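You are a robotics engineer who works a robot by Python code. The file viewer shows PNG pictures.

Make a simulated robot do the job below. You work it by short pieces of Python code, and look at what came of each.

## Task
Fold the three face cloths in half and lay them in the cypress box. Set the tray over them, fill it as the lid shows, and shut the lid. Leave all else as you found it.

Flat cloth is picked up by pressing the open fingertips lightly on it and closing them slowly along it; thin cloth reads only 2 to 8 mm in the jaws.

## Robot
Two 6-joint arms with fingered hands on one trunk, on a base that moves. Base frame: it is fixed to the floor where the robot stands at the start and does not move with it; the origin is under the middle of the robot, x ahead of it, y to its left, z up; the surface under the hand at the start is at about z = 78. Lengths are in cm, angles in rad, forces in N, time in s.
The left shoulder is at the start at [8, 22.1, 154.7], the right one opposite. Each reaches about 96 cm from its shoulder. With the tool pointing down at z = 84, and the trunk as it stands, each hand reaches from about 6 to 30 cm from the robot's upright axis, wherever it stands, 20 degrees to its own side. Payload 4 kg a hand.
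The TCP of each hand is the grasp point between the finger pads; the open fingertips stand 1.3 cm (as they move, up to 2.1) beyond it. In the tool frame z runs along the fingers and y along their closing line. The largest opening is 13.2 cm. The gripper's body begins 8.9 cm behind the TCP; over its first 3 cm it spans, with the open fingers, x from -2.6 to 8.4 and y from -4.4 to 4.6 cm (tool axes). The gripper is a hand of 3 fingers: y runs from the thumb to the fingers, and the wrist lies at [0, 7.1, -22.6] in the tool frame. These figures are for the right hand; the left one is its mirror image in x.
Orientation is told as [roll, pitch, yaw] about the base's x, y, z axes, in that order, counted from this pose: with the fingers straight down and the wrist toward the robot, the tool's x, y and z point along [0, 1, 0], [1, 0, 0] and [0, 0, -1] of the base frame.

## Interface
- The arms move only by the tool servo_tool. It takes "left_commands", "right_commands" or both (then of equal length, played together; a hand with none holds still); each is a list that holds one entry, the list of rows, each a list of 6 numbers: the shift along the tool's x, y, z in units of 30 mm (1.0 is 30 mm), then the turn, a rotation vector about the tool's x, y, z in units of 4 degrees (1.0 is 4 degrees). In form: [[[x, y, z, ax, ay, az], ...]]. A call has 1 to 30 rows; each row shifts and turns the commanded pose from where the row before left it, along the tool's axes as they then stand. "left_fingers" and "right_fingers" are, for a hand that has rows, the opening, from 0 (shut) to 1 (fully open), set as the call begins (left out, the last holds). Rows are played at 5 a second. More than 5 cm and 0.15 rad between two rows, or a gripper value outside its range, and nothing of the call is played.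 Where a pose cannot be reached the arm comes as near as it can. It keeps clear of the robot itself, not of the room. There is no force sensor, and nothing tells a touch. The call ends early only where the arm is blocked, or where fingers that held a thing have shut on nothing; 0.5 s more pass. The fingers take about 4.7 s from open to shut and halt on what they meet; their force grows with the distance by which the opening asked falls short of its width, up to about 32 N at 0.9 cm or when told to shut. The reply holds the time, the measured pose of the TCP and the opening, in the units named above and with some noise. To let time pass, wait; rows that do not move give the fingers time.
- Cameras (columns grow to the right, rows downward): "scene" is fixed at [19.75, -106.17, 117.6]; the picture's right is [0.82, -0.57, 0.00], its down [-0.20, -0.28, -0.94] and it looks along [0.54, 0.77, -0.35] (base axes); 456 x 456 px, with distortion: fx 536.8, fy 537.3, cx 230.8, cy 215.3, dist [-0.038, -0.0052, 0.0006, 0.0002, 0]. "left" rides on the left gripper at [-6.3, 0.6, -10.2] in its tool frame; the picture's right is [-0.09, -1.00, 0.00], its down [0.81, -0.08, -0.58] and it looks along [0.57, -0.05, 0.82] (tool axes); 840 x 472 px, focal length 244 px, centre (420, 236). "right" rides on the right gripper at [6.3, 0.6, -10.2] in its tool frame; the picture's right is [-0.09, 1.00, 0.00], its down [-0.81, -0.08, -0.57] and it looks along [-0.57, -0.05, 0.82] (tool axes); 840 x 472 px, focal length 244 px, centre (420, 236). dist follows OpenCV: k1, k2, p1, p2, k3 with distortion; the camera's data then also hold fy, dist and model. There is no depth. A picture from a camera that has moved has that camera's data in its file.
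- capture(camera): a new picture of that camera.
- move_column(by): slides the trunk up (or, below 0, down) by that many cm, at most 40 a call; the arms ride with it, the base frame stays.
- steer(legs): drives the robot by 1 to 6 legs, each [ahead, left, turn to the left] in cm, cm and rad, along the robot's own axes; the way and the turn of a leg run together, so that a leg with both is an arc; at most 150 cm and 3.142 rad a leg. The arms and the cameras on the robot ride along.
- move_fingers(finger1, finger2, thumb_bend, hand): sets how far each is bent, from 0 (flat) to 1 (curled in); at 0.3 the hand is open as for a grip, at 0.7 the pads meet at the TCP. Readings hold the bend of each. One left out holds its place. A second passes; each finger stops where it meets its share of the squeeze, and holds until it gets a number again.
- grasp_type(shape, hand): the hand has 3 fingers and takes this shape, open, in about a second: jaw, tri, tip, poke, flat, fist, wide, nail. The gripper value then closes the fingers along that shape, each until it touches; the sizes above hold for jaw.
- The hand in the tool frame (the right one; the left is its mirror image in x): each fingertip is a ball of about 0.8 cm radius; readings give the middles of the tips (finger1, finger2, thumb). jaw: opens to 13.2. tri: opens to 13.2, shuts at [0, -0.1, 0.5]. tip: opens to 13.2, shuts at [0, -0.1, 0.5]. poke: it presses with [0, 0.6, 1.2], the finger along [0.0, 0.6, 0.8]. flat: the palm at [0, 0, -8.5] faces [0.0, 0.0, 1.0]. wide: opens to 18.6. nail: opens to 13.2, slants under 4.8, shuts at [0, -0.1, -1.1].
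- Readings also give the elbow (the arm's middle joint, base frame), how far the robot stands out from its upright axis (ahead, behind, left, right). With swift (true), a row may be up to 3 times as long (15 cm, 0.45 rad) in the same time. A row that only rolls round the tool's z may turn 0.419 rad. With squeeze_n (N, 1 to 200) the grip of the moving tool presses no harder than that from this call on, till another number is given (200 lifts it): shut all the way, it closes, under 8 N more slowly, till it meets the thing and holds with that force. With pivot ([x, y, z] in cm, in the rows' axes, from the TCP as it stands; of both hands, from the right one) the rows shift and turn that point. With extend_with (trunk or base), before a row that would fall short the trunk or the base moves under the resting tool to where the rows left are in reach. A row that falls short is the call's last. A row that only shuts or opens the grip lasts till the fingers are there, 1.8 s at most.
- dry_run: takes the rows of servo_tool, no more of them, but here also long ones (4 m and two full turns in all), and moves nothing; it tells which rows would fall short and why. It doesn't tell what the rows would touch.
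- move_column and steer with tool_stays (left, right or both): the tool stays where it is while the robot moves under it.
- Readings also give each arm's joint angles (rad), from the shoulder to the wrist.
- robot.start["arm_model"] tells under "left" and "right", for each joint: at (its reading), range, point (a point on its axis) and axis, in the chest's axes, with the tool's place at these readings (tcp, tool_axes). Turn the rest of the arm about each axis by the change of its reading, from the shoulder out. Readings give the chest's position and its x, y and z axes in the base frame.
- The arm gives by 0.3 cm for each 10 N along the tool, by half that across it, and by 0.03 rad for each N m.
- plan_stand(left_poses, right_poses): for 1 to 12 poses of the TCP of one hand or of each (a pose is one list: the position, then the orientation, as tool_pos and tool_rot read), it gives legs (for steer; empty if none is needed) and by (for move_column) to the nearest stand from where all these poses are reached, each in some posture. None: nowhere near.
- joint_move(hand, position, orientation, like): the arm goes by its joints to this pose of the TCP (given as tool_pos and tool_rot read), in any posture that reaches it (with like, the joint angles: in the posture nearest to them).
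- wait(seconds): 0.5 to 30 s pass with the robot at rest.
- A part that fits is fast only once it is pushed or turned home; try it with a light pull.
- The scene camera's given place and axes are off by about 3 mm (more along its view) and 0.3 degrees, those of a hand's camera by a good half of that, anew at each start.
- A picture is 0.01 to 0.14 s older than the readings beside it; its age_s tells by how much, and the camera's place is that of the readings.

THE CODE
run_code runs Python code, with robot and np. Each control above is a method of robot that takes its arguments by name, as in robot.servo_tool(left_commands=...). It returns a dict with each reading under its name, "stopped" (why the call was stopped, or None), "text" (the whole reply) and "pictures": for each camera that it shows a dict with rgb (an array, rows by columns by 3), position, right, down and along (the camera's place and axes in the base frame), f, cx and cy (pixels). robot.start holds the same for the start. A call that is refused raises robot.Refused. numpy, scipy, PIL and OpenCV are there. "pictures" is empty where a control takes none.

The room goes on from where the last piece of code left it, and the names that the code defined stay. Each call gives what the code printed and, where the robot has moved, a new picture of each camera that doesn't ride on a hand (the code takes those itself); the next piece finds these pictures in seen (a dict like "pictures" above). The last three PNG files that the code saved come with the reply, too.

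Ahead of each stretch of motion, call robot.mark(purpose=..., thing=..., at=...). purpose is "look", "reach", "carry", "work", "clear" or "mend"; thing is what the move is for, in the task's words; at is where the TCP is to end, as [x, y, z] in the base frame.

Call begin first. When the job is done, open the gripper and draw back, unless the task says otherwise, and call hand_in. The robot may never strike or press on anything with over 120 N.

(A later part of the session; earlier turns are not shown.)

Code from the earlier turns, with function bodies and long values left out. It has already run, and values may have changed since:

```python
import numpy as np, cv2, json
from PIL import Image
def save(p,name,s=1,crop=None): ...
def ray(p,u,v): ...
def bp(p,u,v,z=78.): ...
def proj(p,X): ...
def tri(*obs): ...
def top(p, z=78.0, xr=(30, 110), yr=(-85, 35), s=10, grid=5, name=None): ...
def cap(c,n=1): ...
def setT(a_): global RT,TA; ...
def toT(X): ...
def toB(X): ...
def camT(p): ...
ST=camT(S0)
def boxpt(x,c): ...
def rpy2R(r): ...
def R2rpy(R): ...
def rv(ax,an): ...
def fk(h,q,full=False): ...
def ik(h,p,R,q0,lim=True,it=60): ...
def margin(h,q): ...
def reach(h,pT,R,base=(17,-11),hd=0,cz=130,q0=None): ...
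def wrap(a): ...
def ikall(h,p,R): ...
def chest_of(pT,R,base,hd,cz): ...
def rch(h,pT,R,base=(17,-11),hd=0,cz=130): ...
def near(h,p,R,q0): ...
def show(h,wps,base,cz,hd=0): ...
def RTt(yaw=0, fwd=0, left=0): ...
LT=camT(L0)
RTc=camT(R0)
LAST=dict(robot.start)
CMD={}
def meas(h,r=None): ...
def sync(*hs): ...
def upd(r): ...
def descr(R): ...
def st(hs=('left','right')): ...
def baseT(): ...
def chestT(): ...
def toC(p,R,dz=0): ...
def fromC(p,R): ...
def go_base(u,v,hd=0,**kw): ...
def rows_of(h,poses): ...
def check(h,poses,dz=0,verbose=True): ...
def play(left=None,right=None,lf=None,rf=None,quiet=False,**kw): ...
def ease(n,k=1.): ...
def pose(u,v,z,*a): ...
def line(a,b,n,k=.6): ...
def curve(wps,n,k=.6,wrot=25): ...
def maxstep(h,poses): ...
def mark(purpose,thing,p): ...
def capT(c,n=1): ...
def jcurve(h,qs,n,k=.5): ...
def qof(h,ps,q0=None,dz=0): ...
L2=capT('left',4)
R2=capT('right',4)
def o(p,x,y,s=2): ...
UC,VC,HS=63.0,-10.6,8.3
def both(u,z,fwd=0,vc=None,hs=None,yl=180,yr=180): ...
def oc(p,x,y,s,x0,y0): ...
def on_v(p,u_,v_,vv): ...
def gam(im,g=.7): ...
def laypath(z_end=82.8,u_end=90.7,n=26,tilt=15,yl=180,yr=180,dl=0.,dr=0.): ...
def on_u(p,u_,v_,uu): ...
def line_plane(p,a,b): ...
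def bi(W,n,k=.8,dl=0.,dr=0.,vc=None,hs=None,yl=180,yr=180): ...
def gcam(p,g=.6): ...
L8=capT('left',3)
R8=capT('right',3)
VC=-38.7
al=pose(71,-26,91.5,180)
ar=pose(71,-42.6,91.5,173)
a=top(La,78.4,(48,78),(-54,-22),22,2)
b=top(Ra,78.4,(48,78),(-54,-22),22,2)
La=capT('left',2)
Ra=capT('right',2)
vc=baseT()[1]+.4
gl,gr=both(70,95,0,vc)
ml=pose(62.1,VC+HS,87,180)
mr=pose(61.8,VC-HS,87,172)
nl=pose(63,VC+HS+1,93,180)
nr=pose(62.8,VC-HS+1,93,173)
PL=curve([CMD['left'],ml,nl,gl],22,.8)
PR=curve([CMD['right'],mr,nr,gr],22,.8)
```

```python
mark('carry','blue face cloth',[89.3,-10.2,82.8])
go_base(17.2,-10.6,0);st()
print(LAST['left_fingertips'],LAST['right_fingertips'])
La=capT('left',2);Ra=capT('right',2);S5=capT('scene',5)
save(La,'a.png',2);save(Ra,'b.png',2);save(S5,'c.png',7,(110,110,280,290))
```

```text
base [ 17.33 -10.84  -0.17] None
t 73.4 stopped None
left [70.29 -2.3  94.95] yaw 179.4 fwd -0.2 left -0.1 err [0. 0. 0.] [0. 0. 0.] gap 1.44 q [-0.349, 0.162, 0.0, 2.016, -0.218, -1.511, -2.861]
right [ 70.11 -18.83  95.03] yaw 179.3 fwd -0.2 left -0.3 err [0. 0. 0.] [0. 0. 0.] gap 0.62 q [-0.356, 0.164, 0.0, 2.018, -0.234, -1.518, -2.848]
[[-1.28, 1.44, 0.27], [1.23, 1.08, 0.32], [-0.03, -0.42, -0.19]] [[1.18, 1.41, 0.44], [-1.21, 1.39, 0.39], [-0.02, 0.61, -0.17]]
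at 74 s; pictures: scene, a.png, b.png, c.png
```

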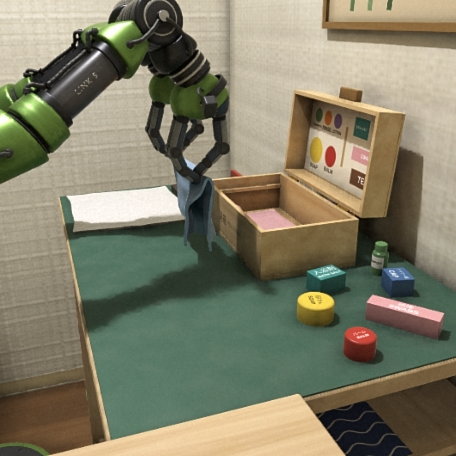

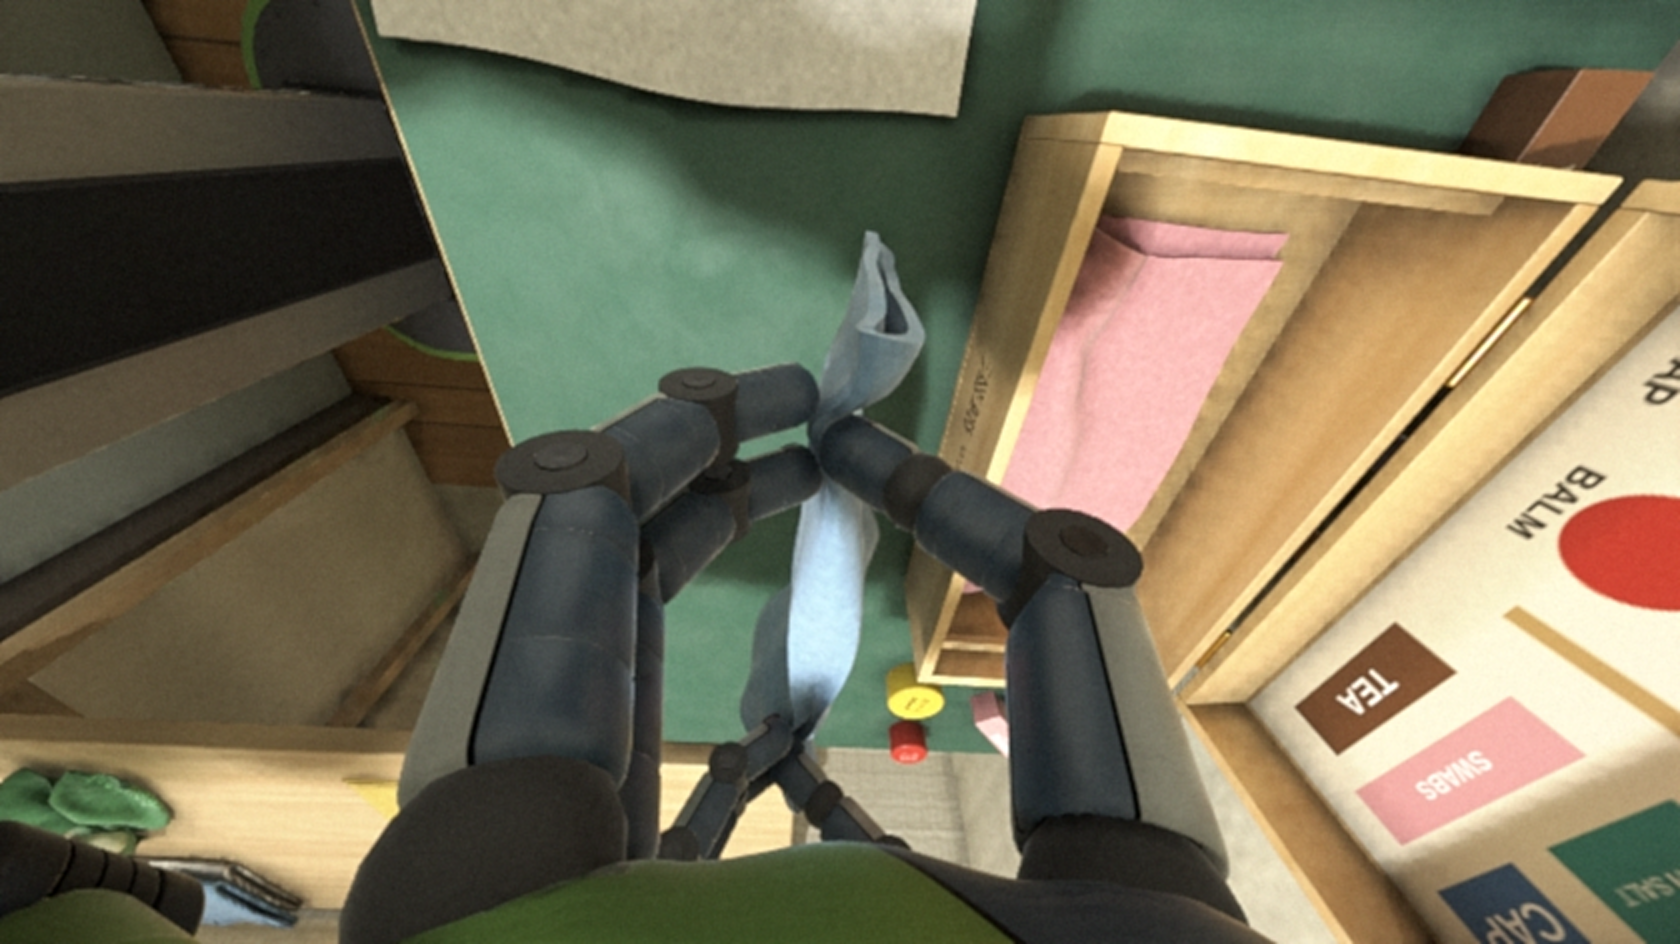

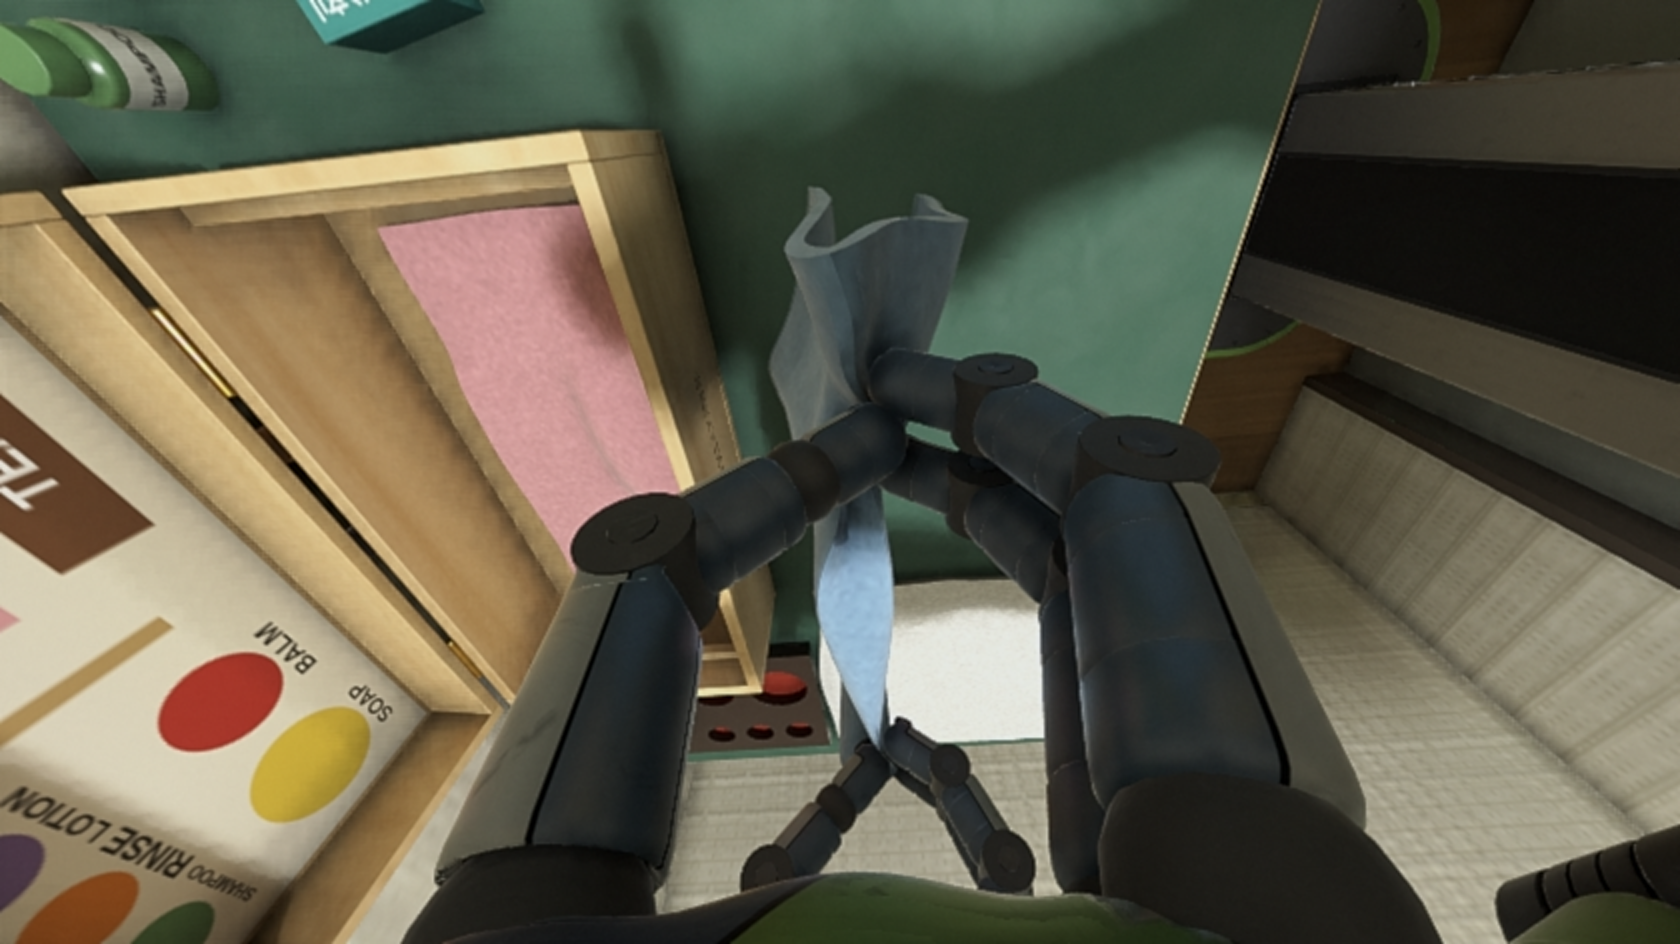

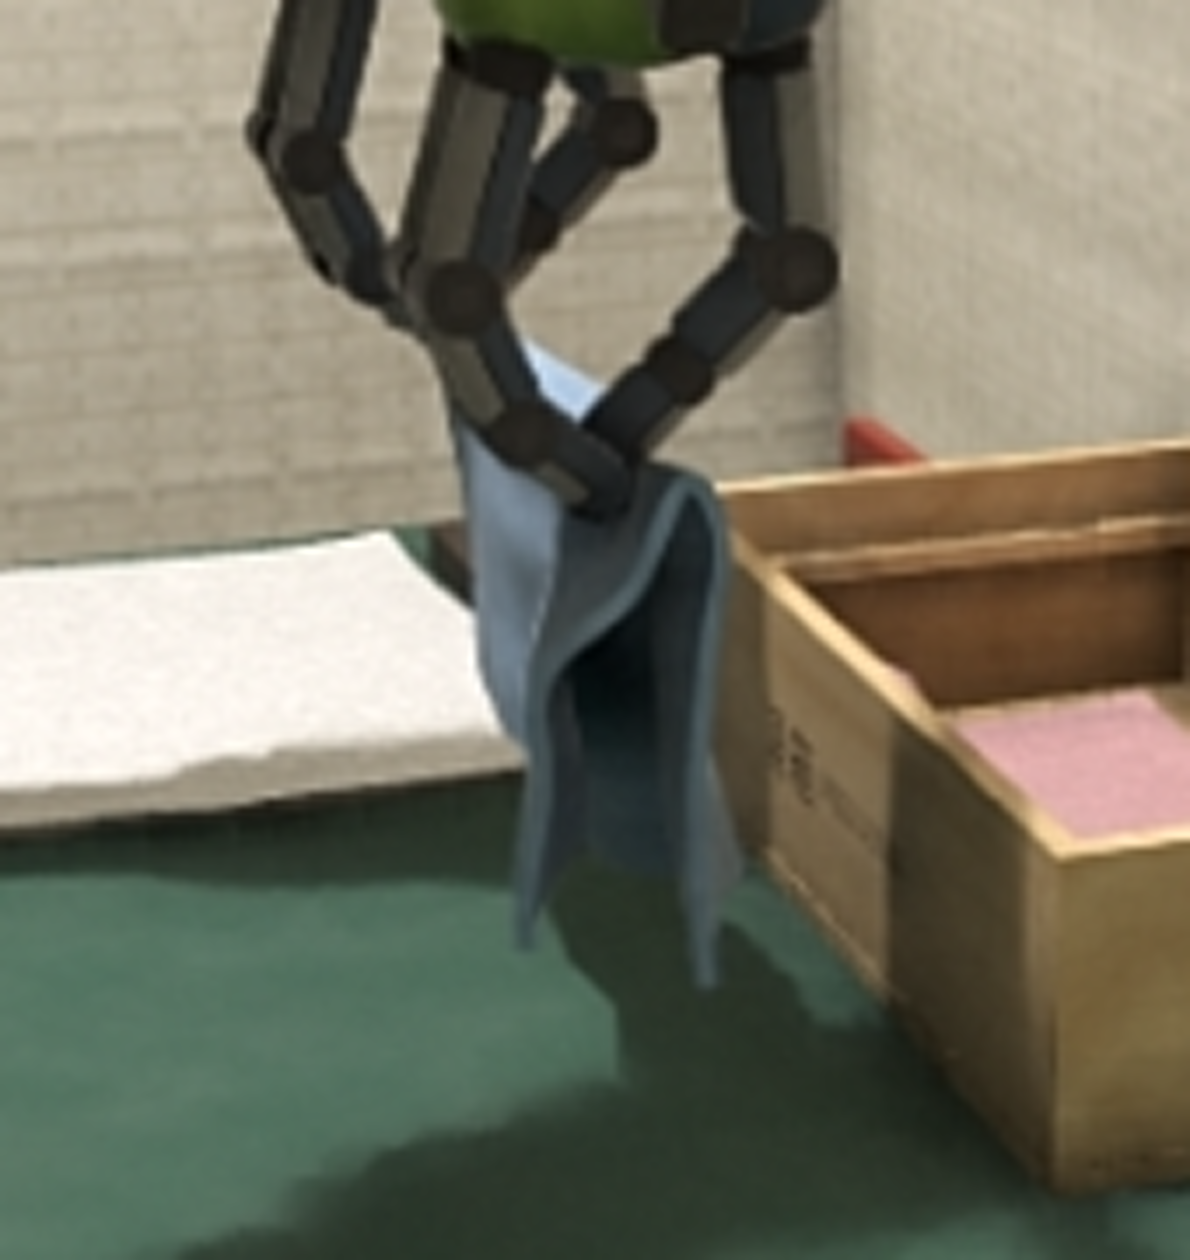

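```python
VB=-10.1
LAYW=[(74.4,92.6,0),(77.5,90.2,0),(81.7,88.6,0),(84.2,86.3,0),(85.7,84.3,3),(87.5,83.2,9),(89.7,82.8,16)]
PL,PR=bi(LAYW,30,.5,dl=.2,dr=.4)
check('left',PL);check('right',PR)
mark('carry','blue face cloth',[89.7,VB,82.8])
play(PL,PR)
L6=capT('left',2);R6=capT('right',2)
save(gam(L6['rgb']),'a.png',2);save(gam(R6['rgb']),'b.png',2)
a=top(gcam(L6),80.4,(74,98),(-28,7),22,2);b=top(gcam(R6),80.4,(74,98),(-28,7),22,2)
Image.fromarray(np.hstack([a,b])).save('c.png')
```

```text
left n 30 min margin 0.14 max step 0.05 end q [-0.26  0.43  0.    1.18 -0.35 -0.67 -2.72]
right n 30 min margin 0.14 max step 0.05 end q [-0.26  0.44  0.    1.16 -0.36 -0.66 -2.71]
t 80.6 stopped None
left [89.92 -1.9  82.84] yaw 179.9 fwd 16.1 left -0.3 err [ 0.02 -0.1   0.04] [-0.2 -0.1 -0.2] gap 1.39 q [-0.251, 0.412, 0.0, 1.211, -0.335, -0.682, -2.731]
right [ 90.12 -18.42  82.83] yaw -180.0 fwd 15.9 left 0.1 err [ 0.02 -0.02  0.03] [0.1 0.1 0.1] gap 0.5 q [-0.272, 0.433, 0.0, 1.18, -0.354, -0.679, -2.709]
at 81 s; pictures: scene, a.png, b.png, c.png
```

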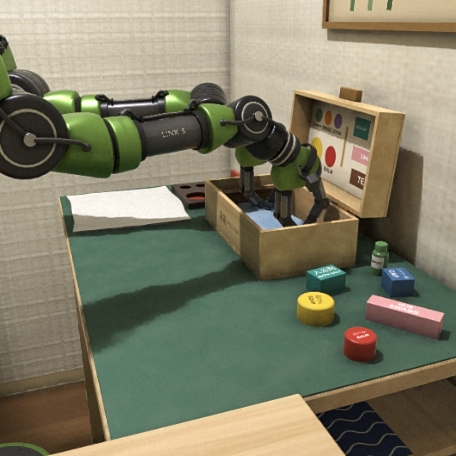

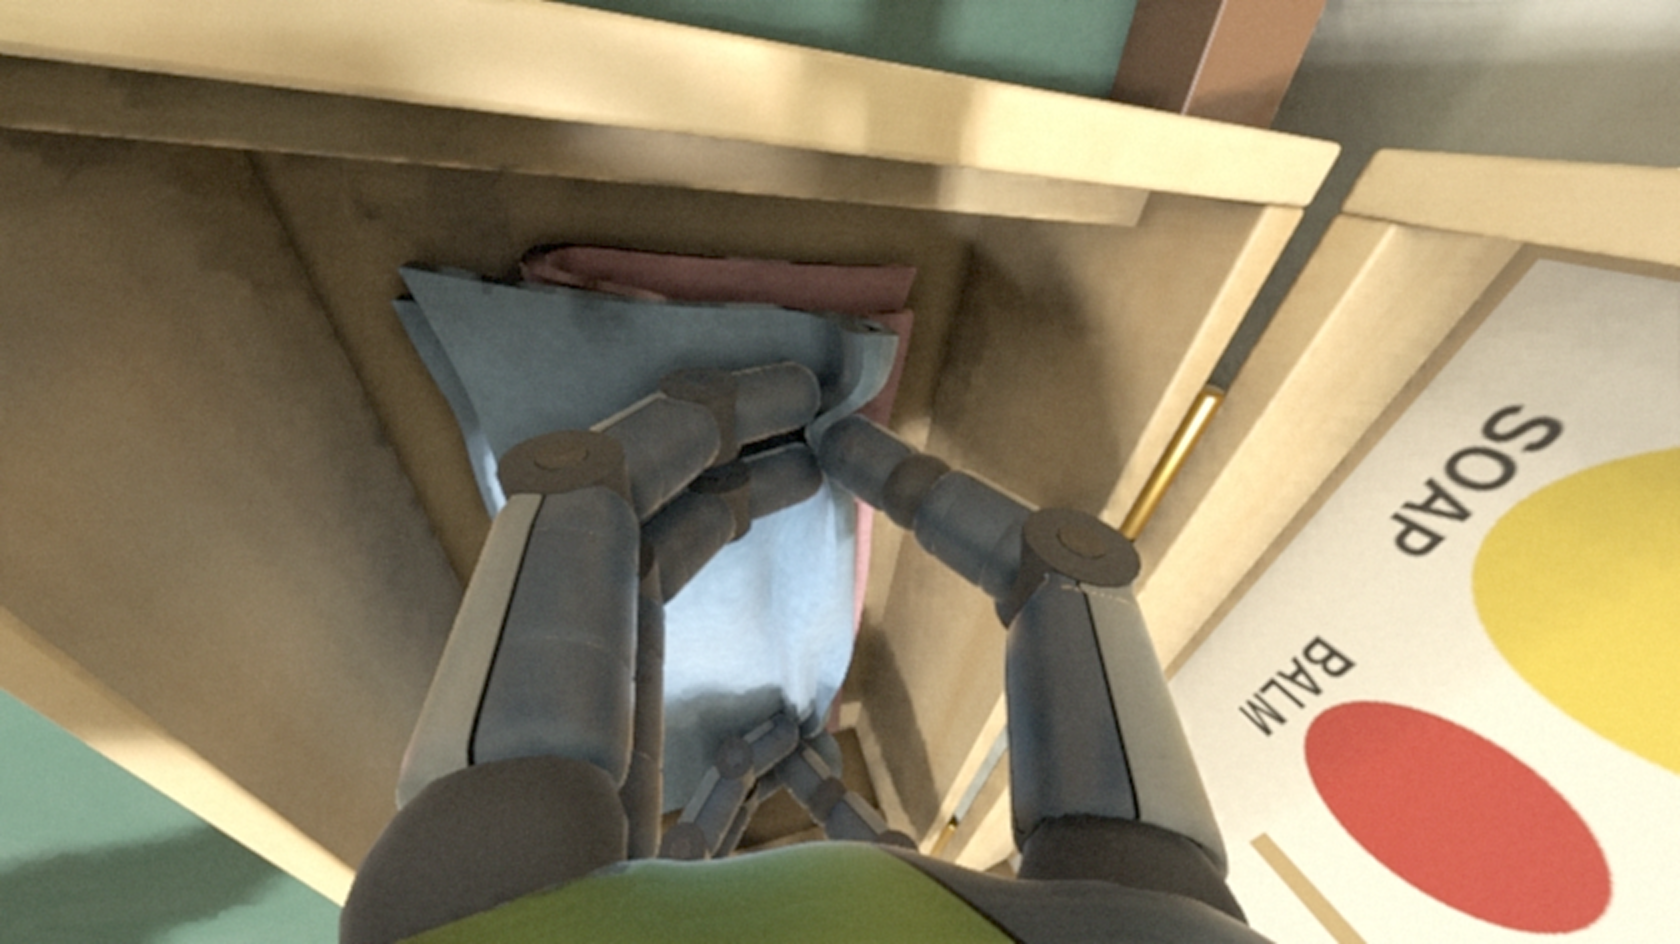

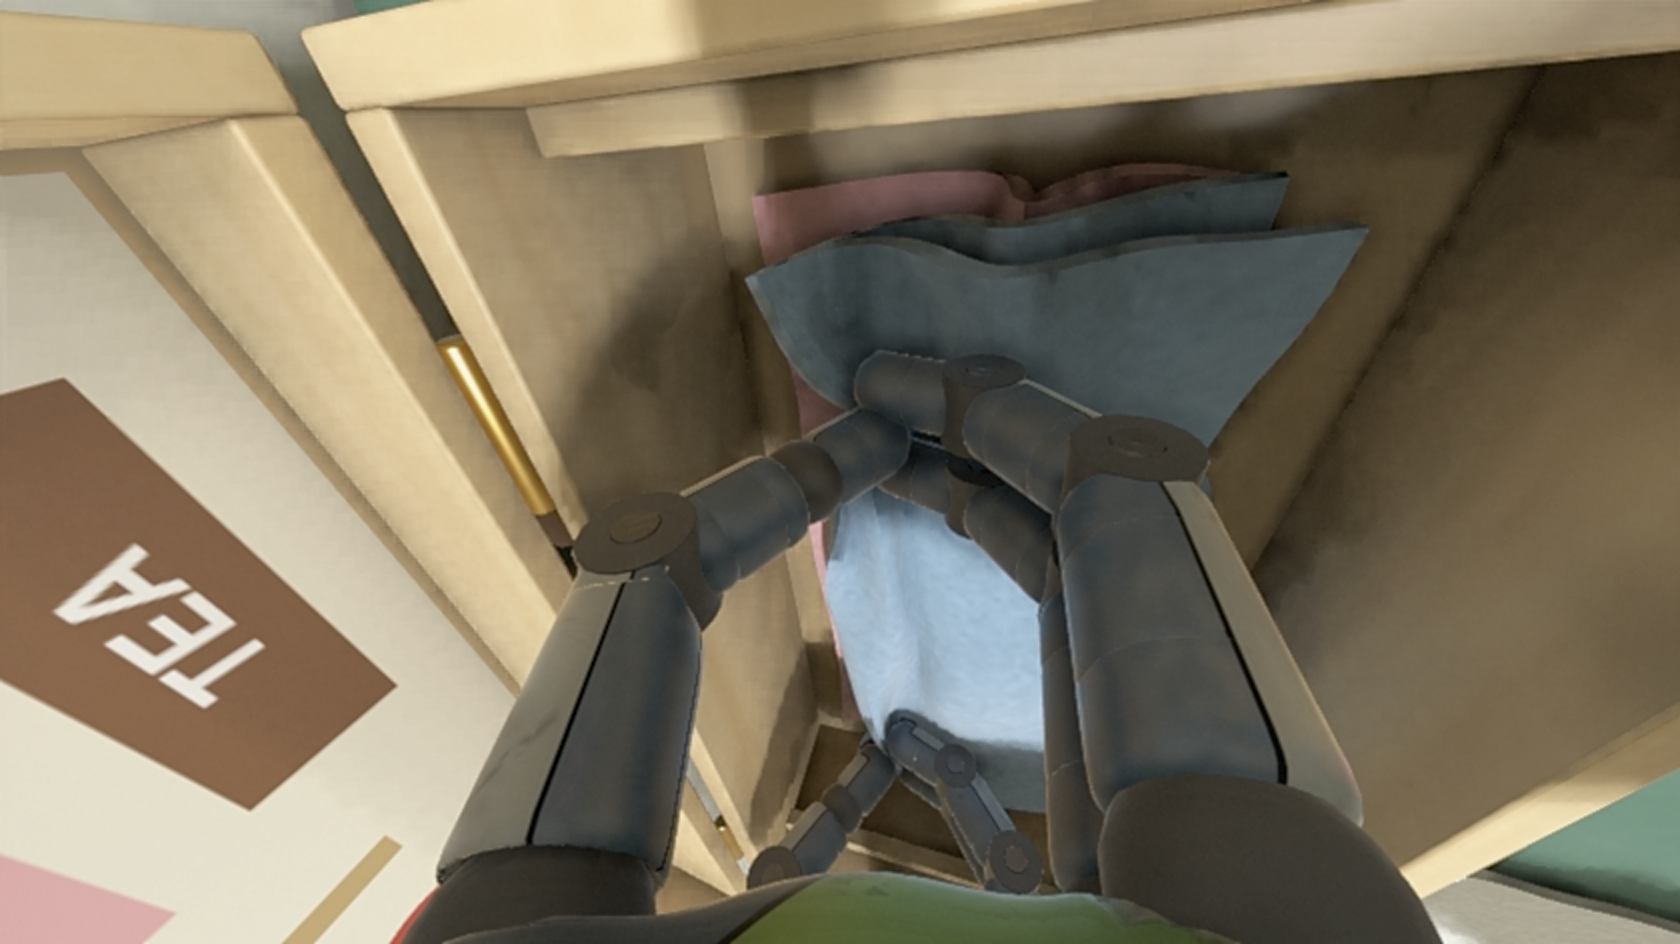

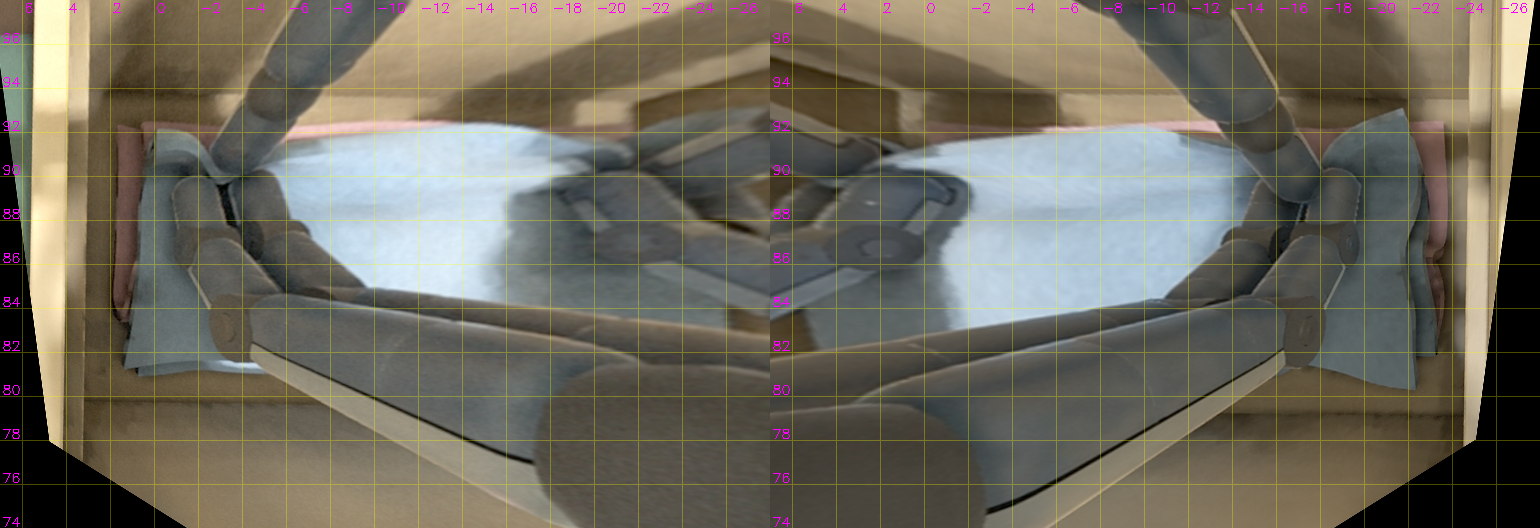

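```python
mark('clear','blue face cloth',[79,VB,93.5])
PL,PR=bi([(89.7,83.3,16),(89.4,84.6,15)],6,.3,dl=.2,dr=.4)
play(PL,PR,lf=.24,rf=.24,quiet=True)
PL,PR=bi([(87,90,9),(80,93.5,0)],10,.6)
play(PL,PR,lf=.34,rf=.34)
L7=capT('left',3);R7=capT('right',3);S7=capT('scene',4)
save(gam(L7['rgb'],.8),'a.png',3,(380,0,760,380));save(gam(R7['rgb'],.8),'b.png',3,(110,0,490,380))
a=top(gcam(L7,.8),80.3,(74,98),(-28,7),22,2);b=top(gcam(R7,.8),80.3,(74,98),(-28,7),22,2)
Image.fromarray(np.hstack([a,b])).save('c.png')
```

```text
t 84.7 stopped None
left [80.03 -1.89 93.51] yaw 179.9 fwd 0.0 left 0.2 err [ 0.03 -0.09  0.01] [ 0.2 -0.  -0.1] gap 4.3 q [-0.274, 0.365, 0.0, 1.681, -0.185, -1.368, -2.89]
right [ 80.05 -18.51  93.54] yaw 179.8 fwd 0.2 left -0.0 err [ 0.05 -0.11  0.04] [-0.  -0.2 -0.2] gap 4.44 q [-0.295, 0.374, 0.0, 1.669, -0.192, -1.363, -2.876]
at 85 s; pictures: scene, a.png, b.png, c.png
```

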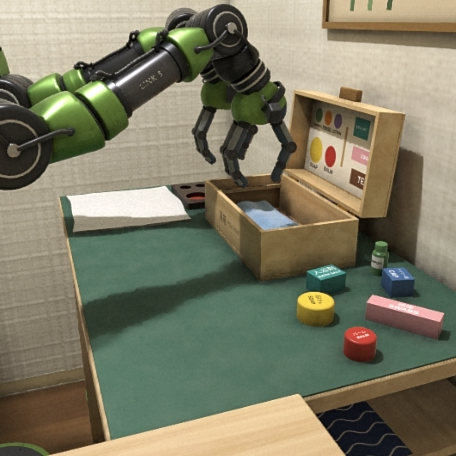

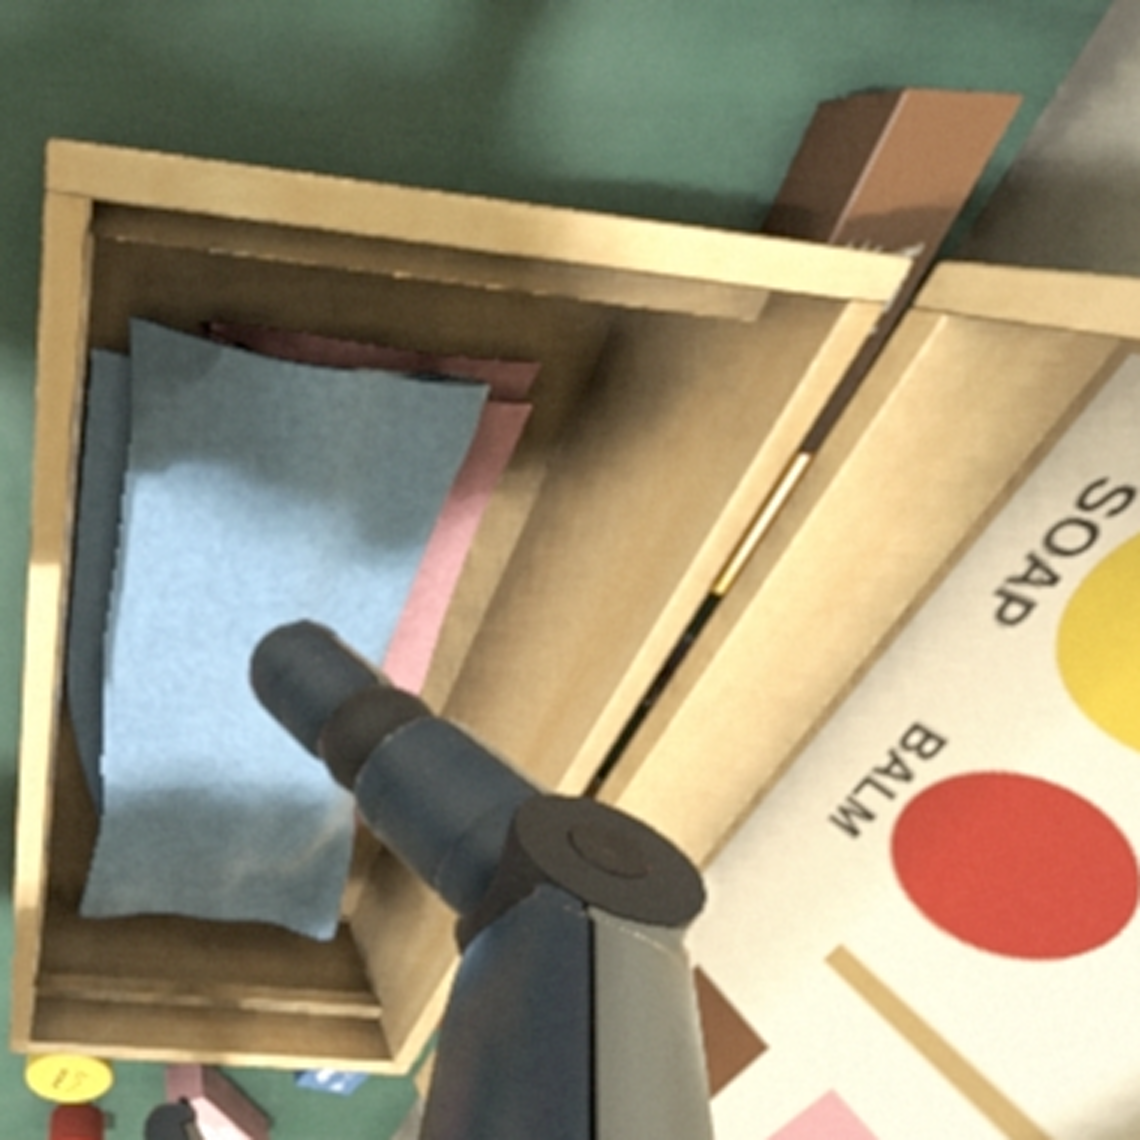

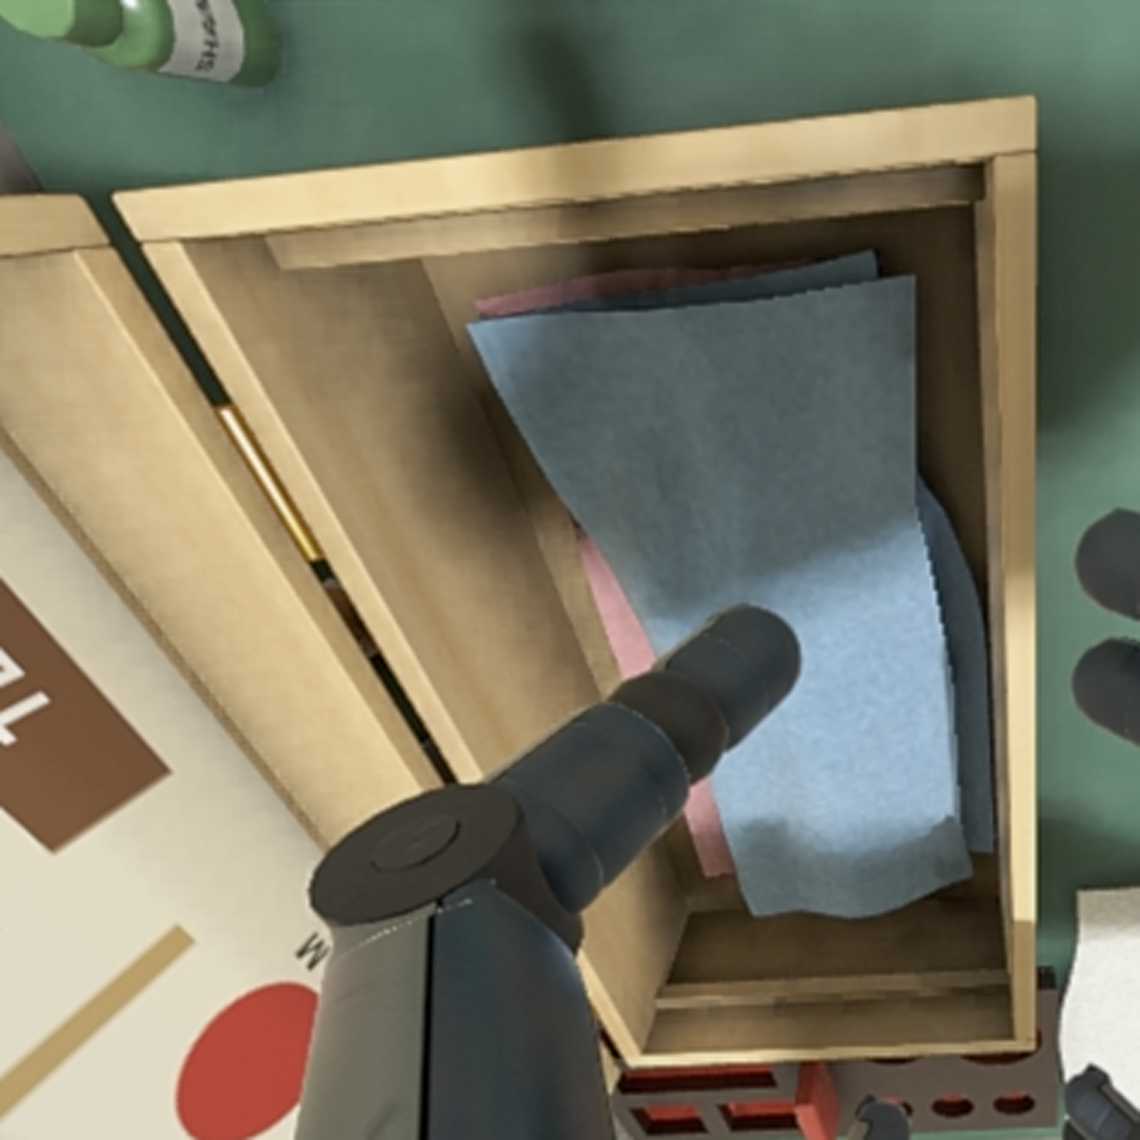

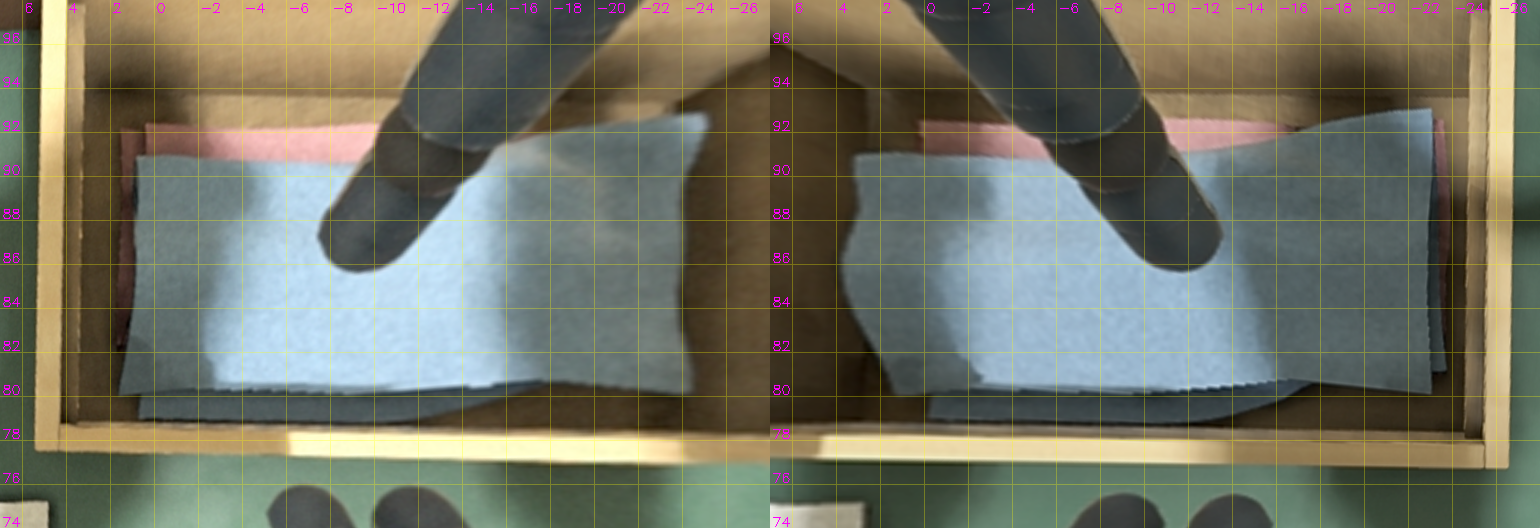

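```python
mark('reach','white face cloth',[63,18,79.4])
go_base(17.3,9.0,0);st()
L9=capT('left',5);R9=capT('right',5)
save(L9,'a.png',2);save(R9,'b.png',2)
```

```text
base [17.29  9.75 -0.34] None
t 87.2 stopped None
left [80.04 18.19 93.54] yaw 179.9 fwd 0.0 left 0.2 err [0. 0. 0.] [0. 0. 0.] gap 4.3 q [-0.274, 0.365, 0.0, 1.682, -0.185, -1.37, -2.89]
right [80.07  1.56 93.51] yaw 179.8 fwd 0.2 left -0.0 err [0. 0. 0.] [0. 0. 0.] gap 4.44 q [-0.295, 0.374, 0.0, 1.669, -0.192, -1.363, -2.876]
at 87 s; pictures: scene, a.png, b.png
```

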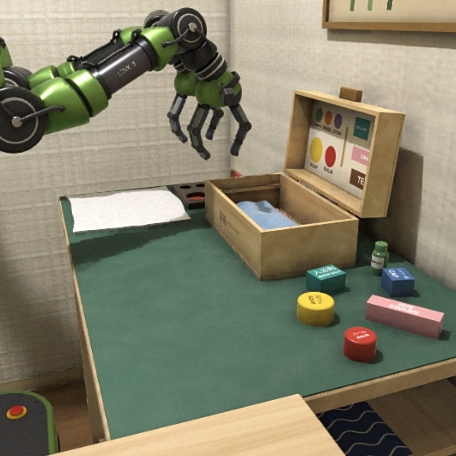

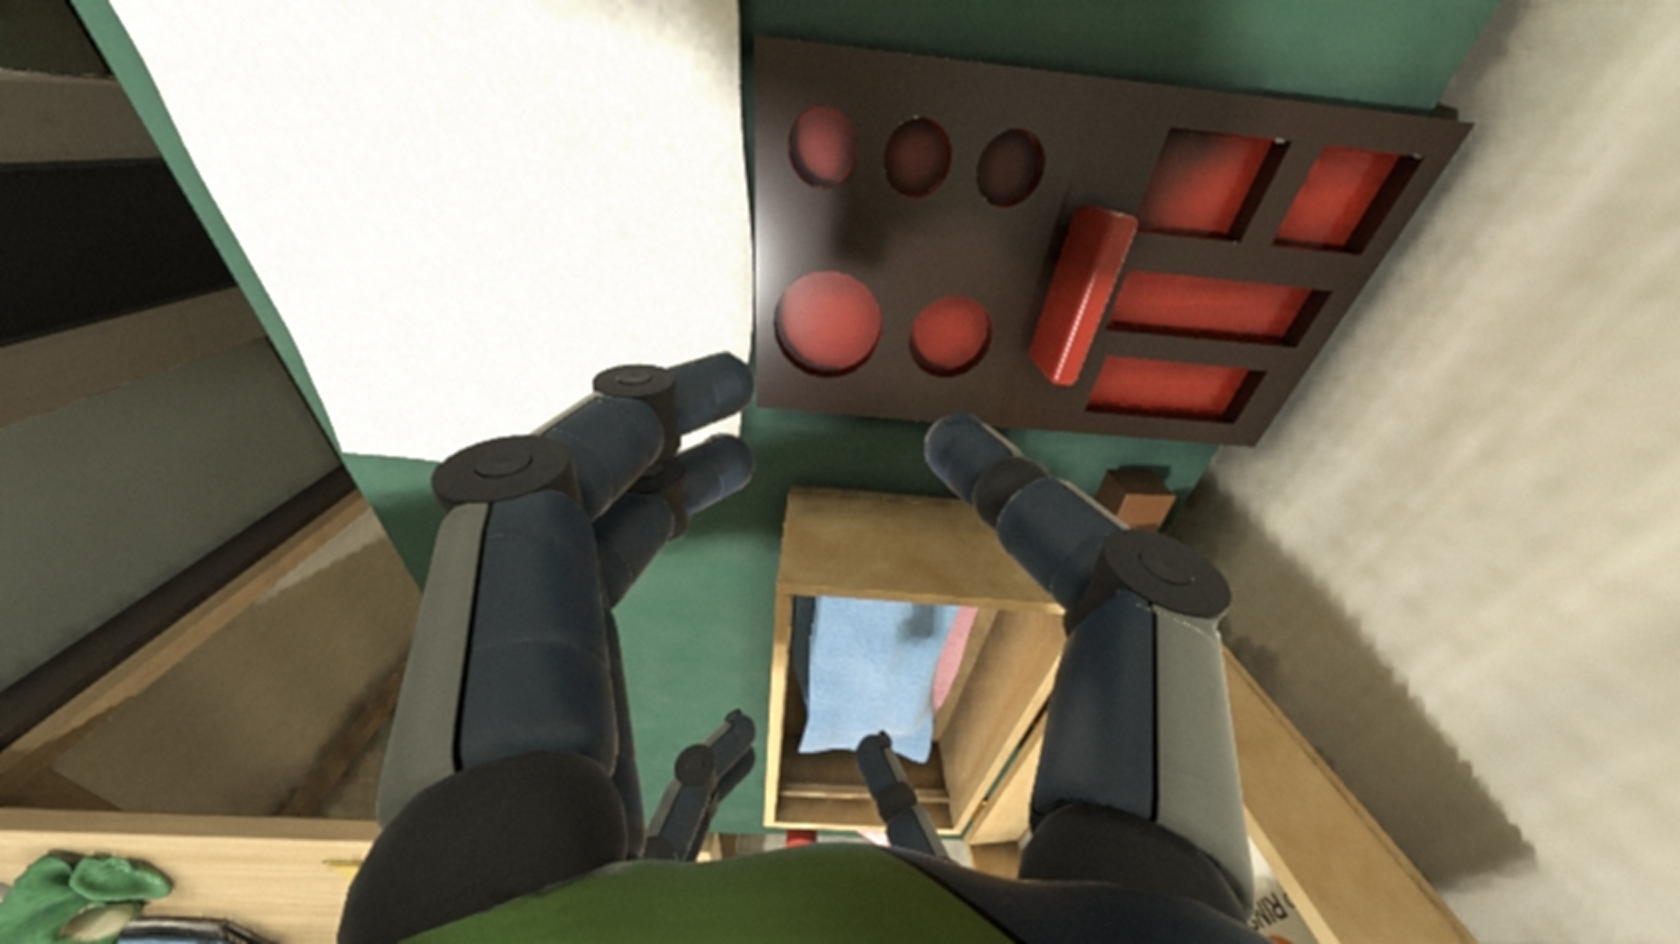

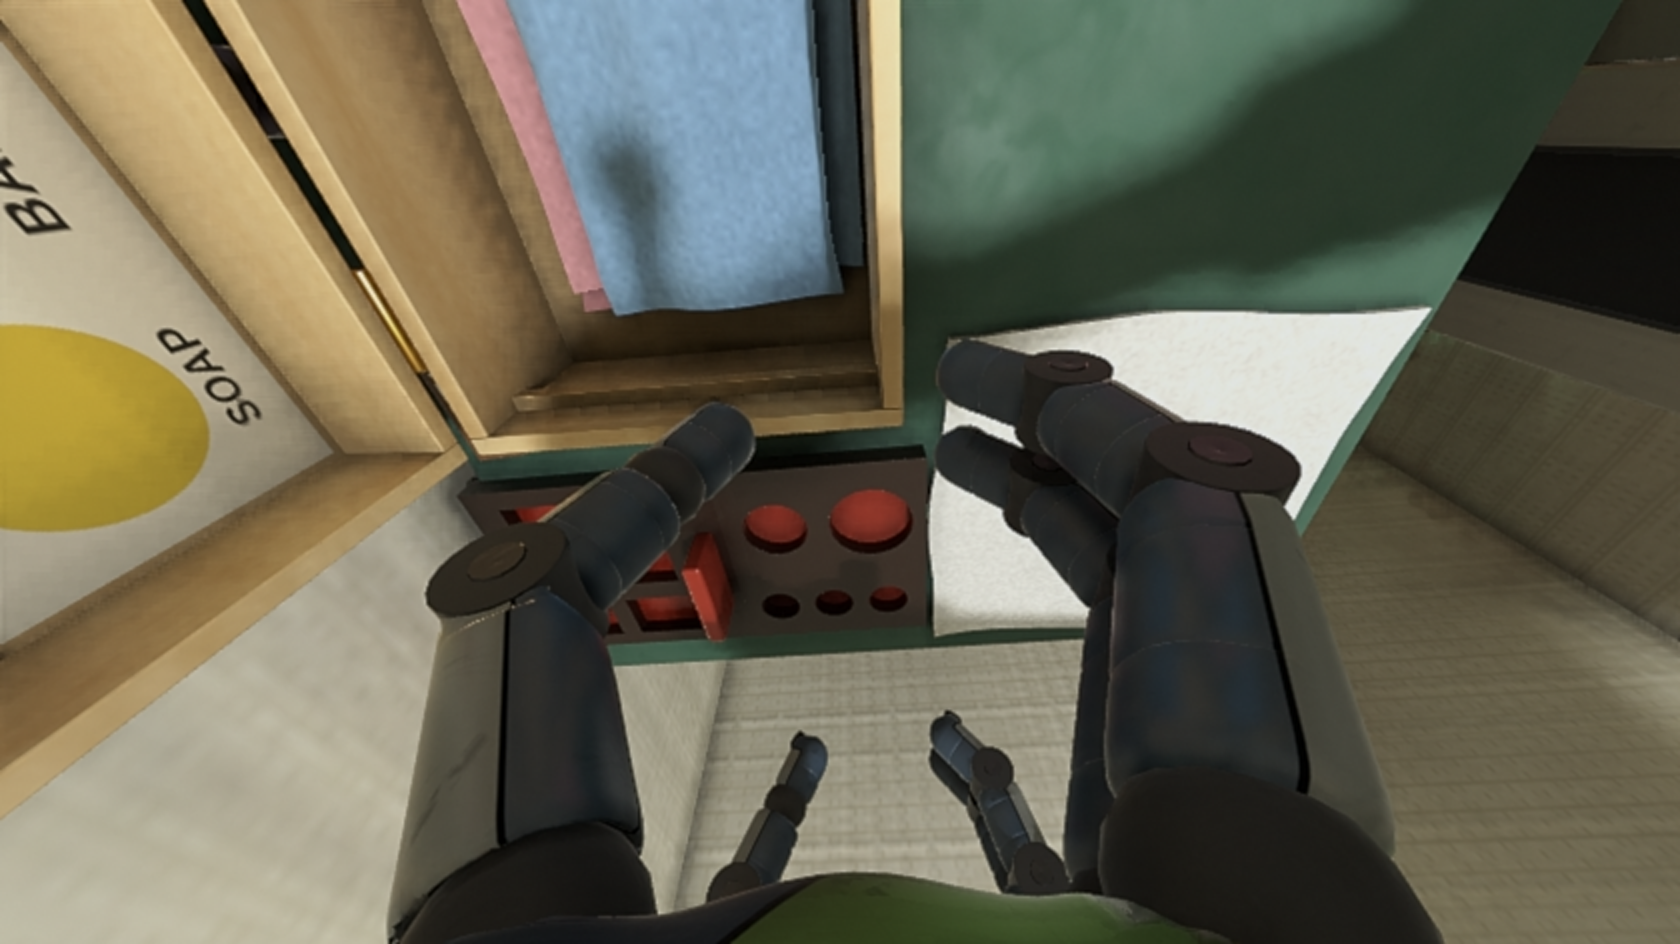

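```python
print('NR',tri(o(R9,1429,308),o(L9,343,452)),'FR',bp(*o(R9,948,338),78.4),'FL',tri(o(R9,935,634),o(L2,1644,679),o(LT,272,513)),'NL',bp(*o(LT,689,611),78.4))
VC=17.9
mark('reach','white face cloth',[63,VC,79.4])
gl=pose(63.15,VC+HS,79.42,-174);gr=pose(62.85,VC-HS,79.42,180)
ml=pose(64,VC+HS,84,-174);mr=pose(63.7,VC-HS,84,180)
al=pose(72,22.4,91.5,-175);ar=pose(72,5.8,91.5,180)
PL=curve([CMD['left'],al,ml,gl],18,1);PR=curve([CMD['right'],ar,mr,gr],18,1)
check('left',PL);check('right',PR);print(maxstep('left',PL),maxstep('right',PR))
play(PL,PR)
La=capT('left',2);Ra=capT('right',2)
print(LAST['left_fingertips'],LAST['right_fingertips'])
a=top(La,78.4,(48,78),(2,34),22,2);b=top(Ra,78.4,(48,78),(2,34),22,2)
Image.fromarray(np.hstack([a,b])).save('a.png')
```

```text
NR (array([50.39,  5.54, 78.48]), array([0.06, 0.06])) FR [74.64929935  4.83880712 78.4       ] FL (array([75.14, 29.53, 78.75]), array([0.11, 0.28, 0.2 ])) NL [51.08162495 30.35461282 78.4       ]
left n 18 min margin 0.12 max step 0.06 end q [-0.2  -0.18  0.    1.92 -0.23 -1.07 -2.79]
right n 18 min margin 0.12 max step 0.05 end q [-0.62 -0.02  0.    1.75 -0.42 -1.17 -2.47]
(np.float64(2.36), np.float64(0.019)) (np.float64(2.39), np.float64(0.001))
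t 91.2 stopped None
left [63.19 26.26 79.71] yaw -174.0 fwd 0.1 left 0.0 err [0.04 0.06 0.29] [ 0.  -0.1 -0. ] gap 4.37 q [-0.194, -0.183, 0.0, 1.929, -0.22, -1.079, -2.8]
right [62.83  9.68 79.69] yaw 179.8 fwd 0.2 left -0.0 err [-0.02  0.08  0.27] [-0.  -0.2 -0.2] gap 4.49 q [-0.635, -0.014, 0.0, 1.758, -0.426, -1.178, -2.461]
[[-1.2, 3.03, 0.49], [1.24, 2.96, 0.46], [0.02, -3.21, 0.47]] [[1.21, 2.95, 0.45], [-1.21, 3.02, 0.49], [0.01, -3.15, 0.4]]
at 91 s; pictures: scene, a.png
```

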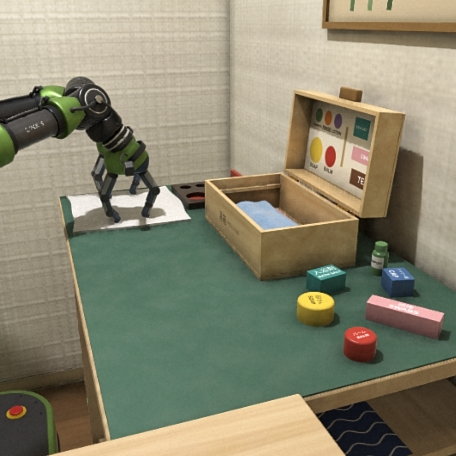

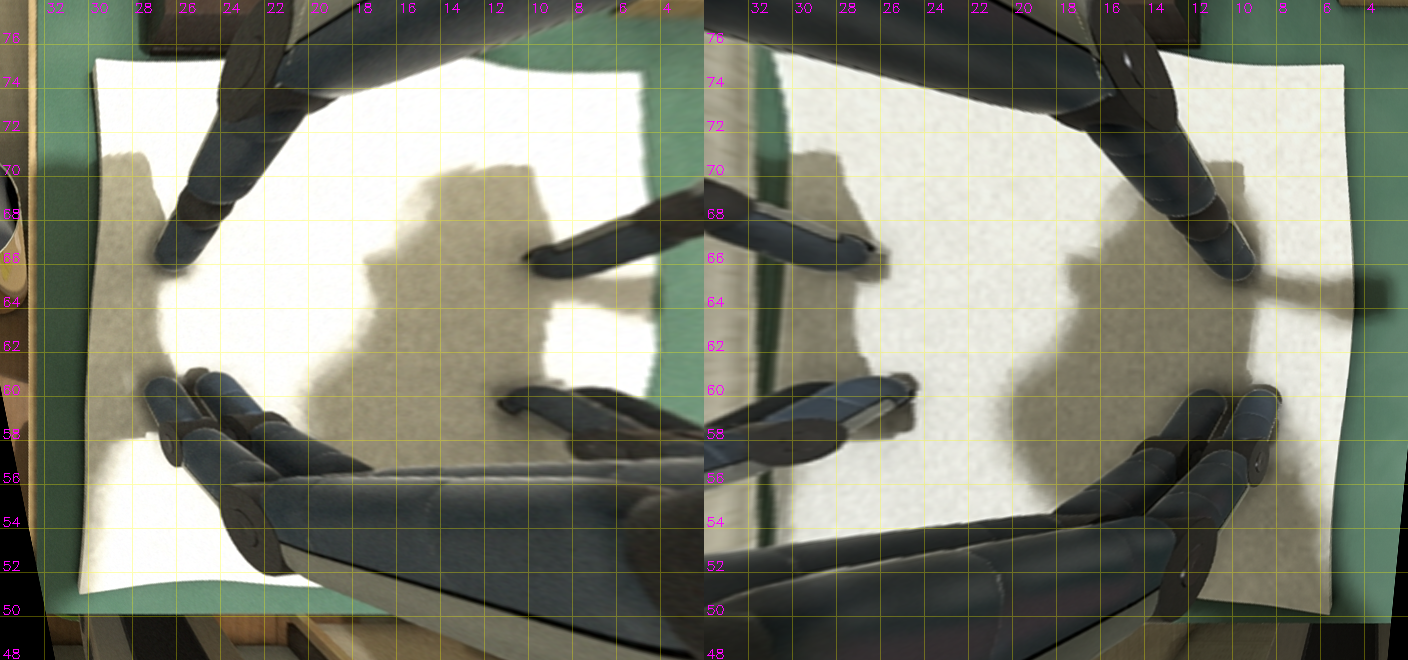

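```python
mark('work','white face cloth (fold)',[70,10,97])
play([CMD['left']]*9,[CMD['right']]*9,lf=0,rf=0)
print(LAST['left_fingertips'],LAST['right_fingertips'])
La=capT('left',2);Ra=capT('right',2)
save(La,'a.png',1);save(Ra,'b.png',1)
vc=baseT()[1]+.2
gl,gr=both(71,98.5,6,vc)
ml=pose(63.15,VC+HS,87,-174);mr=pose(62.85,VC-HS,87,180)
nl=pose(64.2,VC+HS-1,94,-174,2);nr=pose(64,VC-HS-1,94,180,2)
PL=curve([CMD['left'],ml,nl,gl],22,.8);PR=curve([CMD['right'],mr,nr,gr],22,.8)
check('left',PL);check('right',PR)
if min(LAST['left_finger_gap'],LAST['right_finger_gap'])>.3:
    play(PL,PR)
    S5=capT('scene',4);save(S5,'c.png',7,(80,100,240,260))
```

```text
t 94.8 stopped None
left [63.12 26.21 79.54] yaw -174.0 fwd -0.1 left -0.1 err [-0.03  0.01  0.12] [-0.1  0.1 -0. ] gap 1.7 q [-0.195, -0.185, 0.0, 1.927, -0.22, -1.077, -2.798]
right [62.85  9.71 79.53] yaw 179.9 fwd -0.1 left 0.1 err [-0.    0.11  0.11] [ 0.1  0.1 -0.1] gap 1.44 q [-0.634, -0.012, 0.0, 1.754, -0.421, -1.178, -2.463]
[[-1.24, 1.15, 0.34], [1.28, 1.16, 0.3], [0.07, -0.79, -0.1]] [[1.17, 1.63, 0.33], [-1.25, 1.75, 0.29], [-0.03, 0.0, -0.19]]
left n 22 min margin 0.12 max step 0.05 end q [-0.36  0.17  0.    2.09 -0.26 -1.49 -2.86]
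right n 22 min margin 0.14 max step 0.04 end q [-0.37  0.17  0.    2.08 -0.26 -1.49 -2.86]
t 99.7 stopped None
left [71.01 18.29 98.49] yaw -179.8 fwd 6.0 left -0.2 err [ 0.01  0.04 -0.01] [-0.2 -0.   0.2] gap 1.66 q [-0.353, 0.159, 0.0, 2.112, -0.257, -1.499, -2.864]
right [71.02  1.72 98.49] yaw 179.8 fwd 6.0 left 0.3 err [ 0.02  0.07 -0.01] [ 0.3 -0.  -0.2] gap 1.22 q [-0.379, 0.169, 0.0, 2.096, -0.265, -1.499, -2.852]
at 100 s; pictures: scene, a.png, b.png, c.png
```

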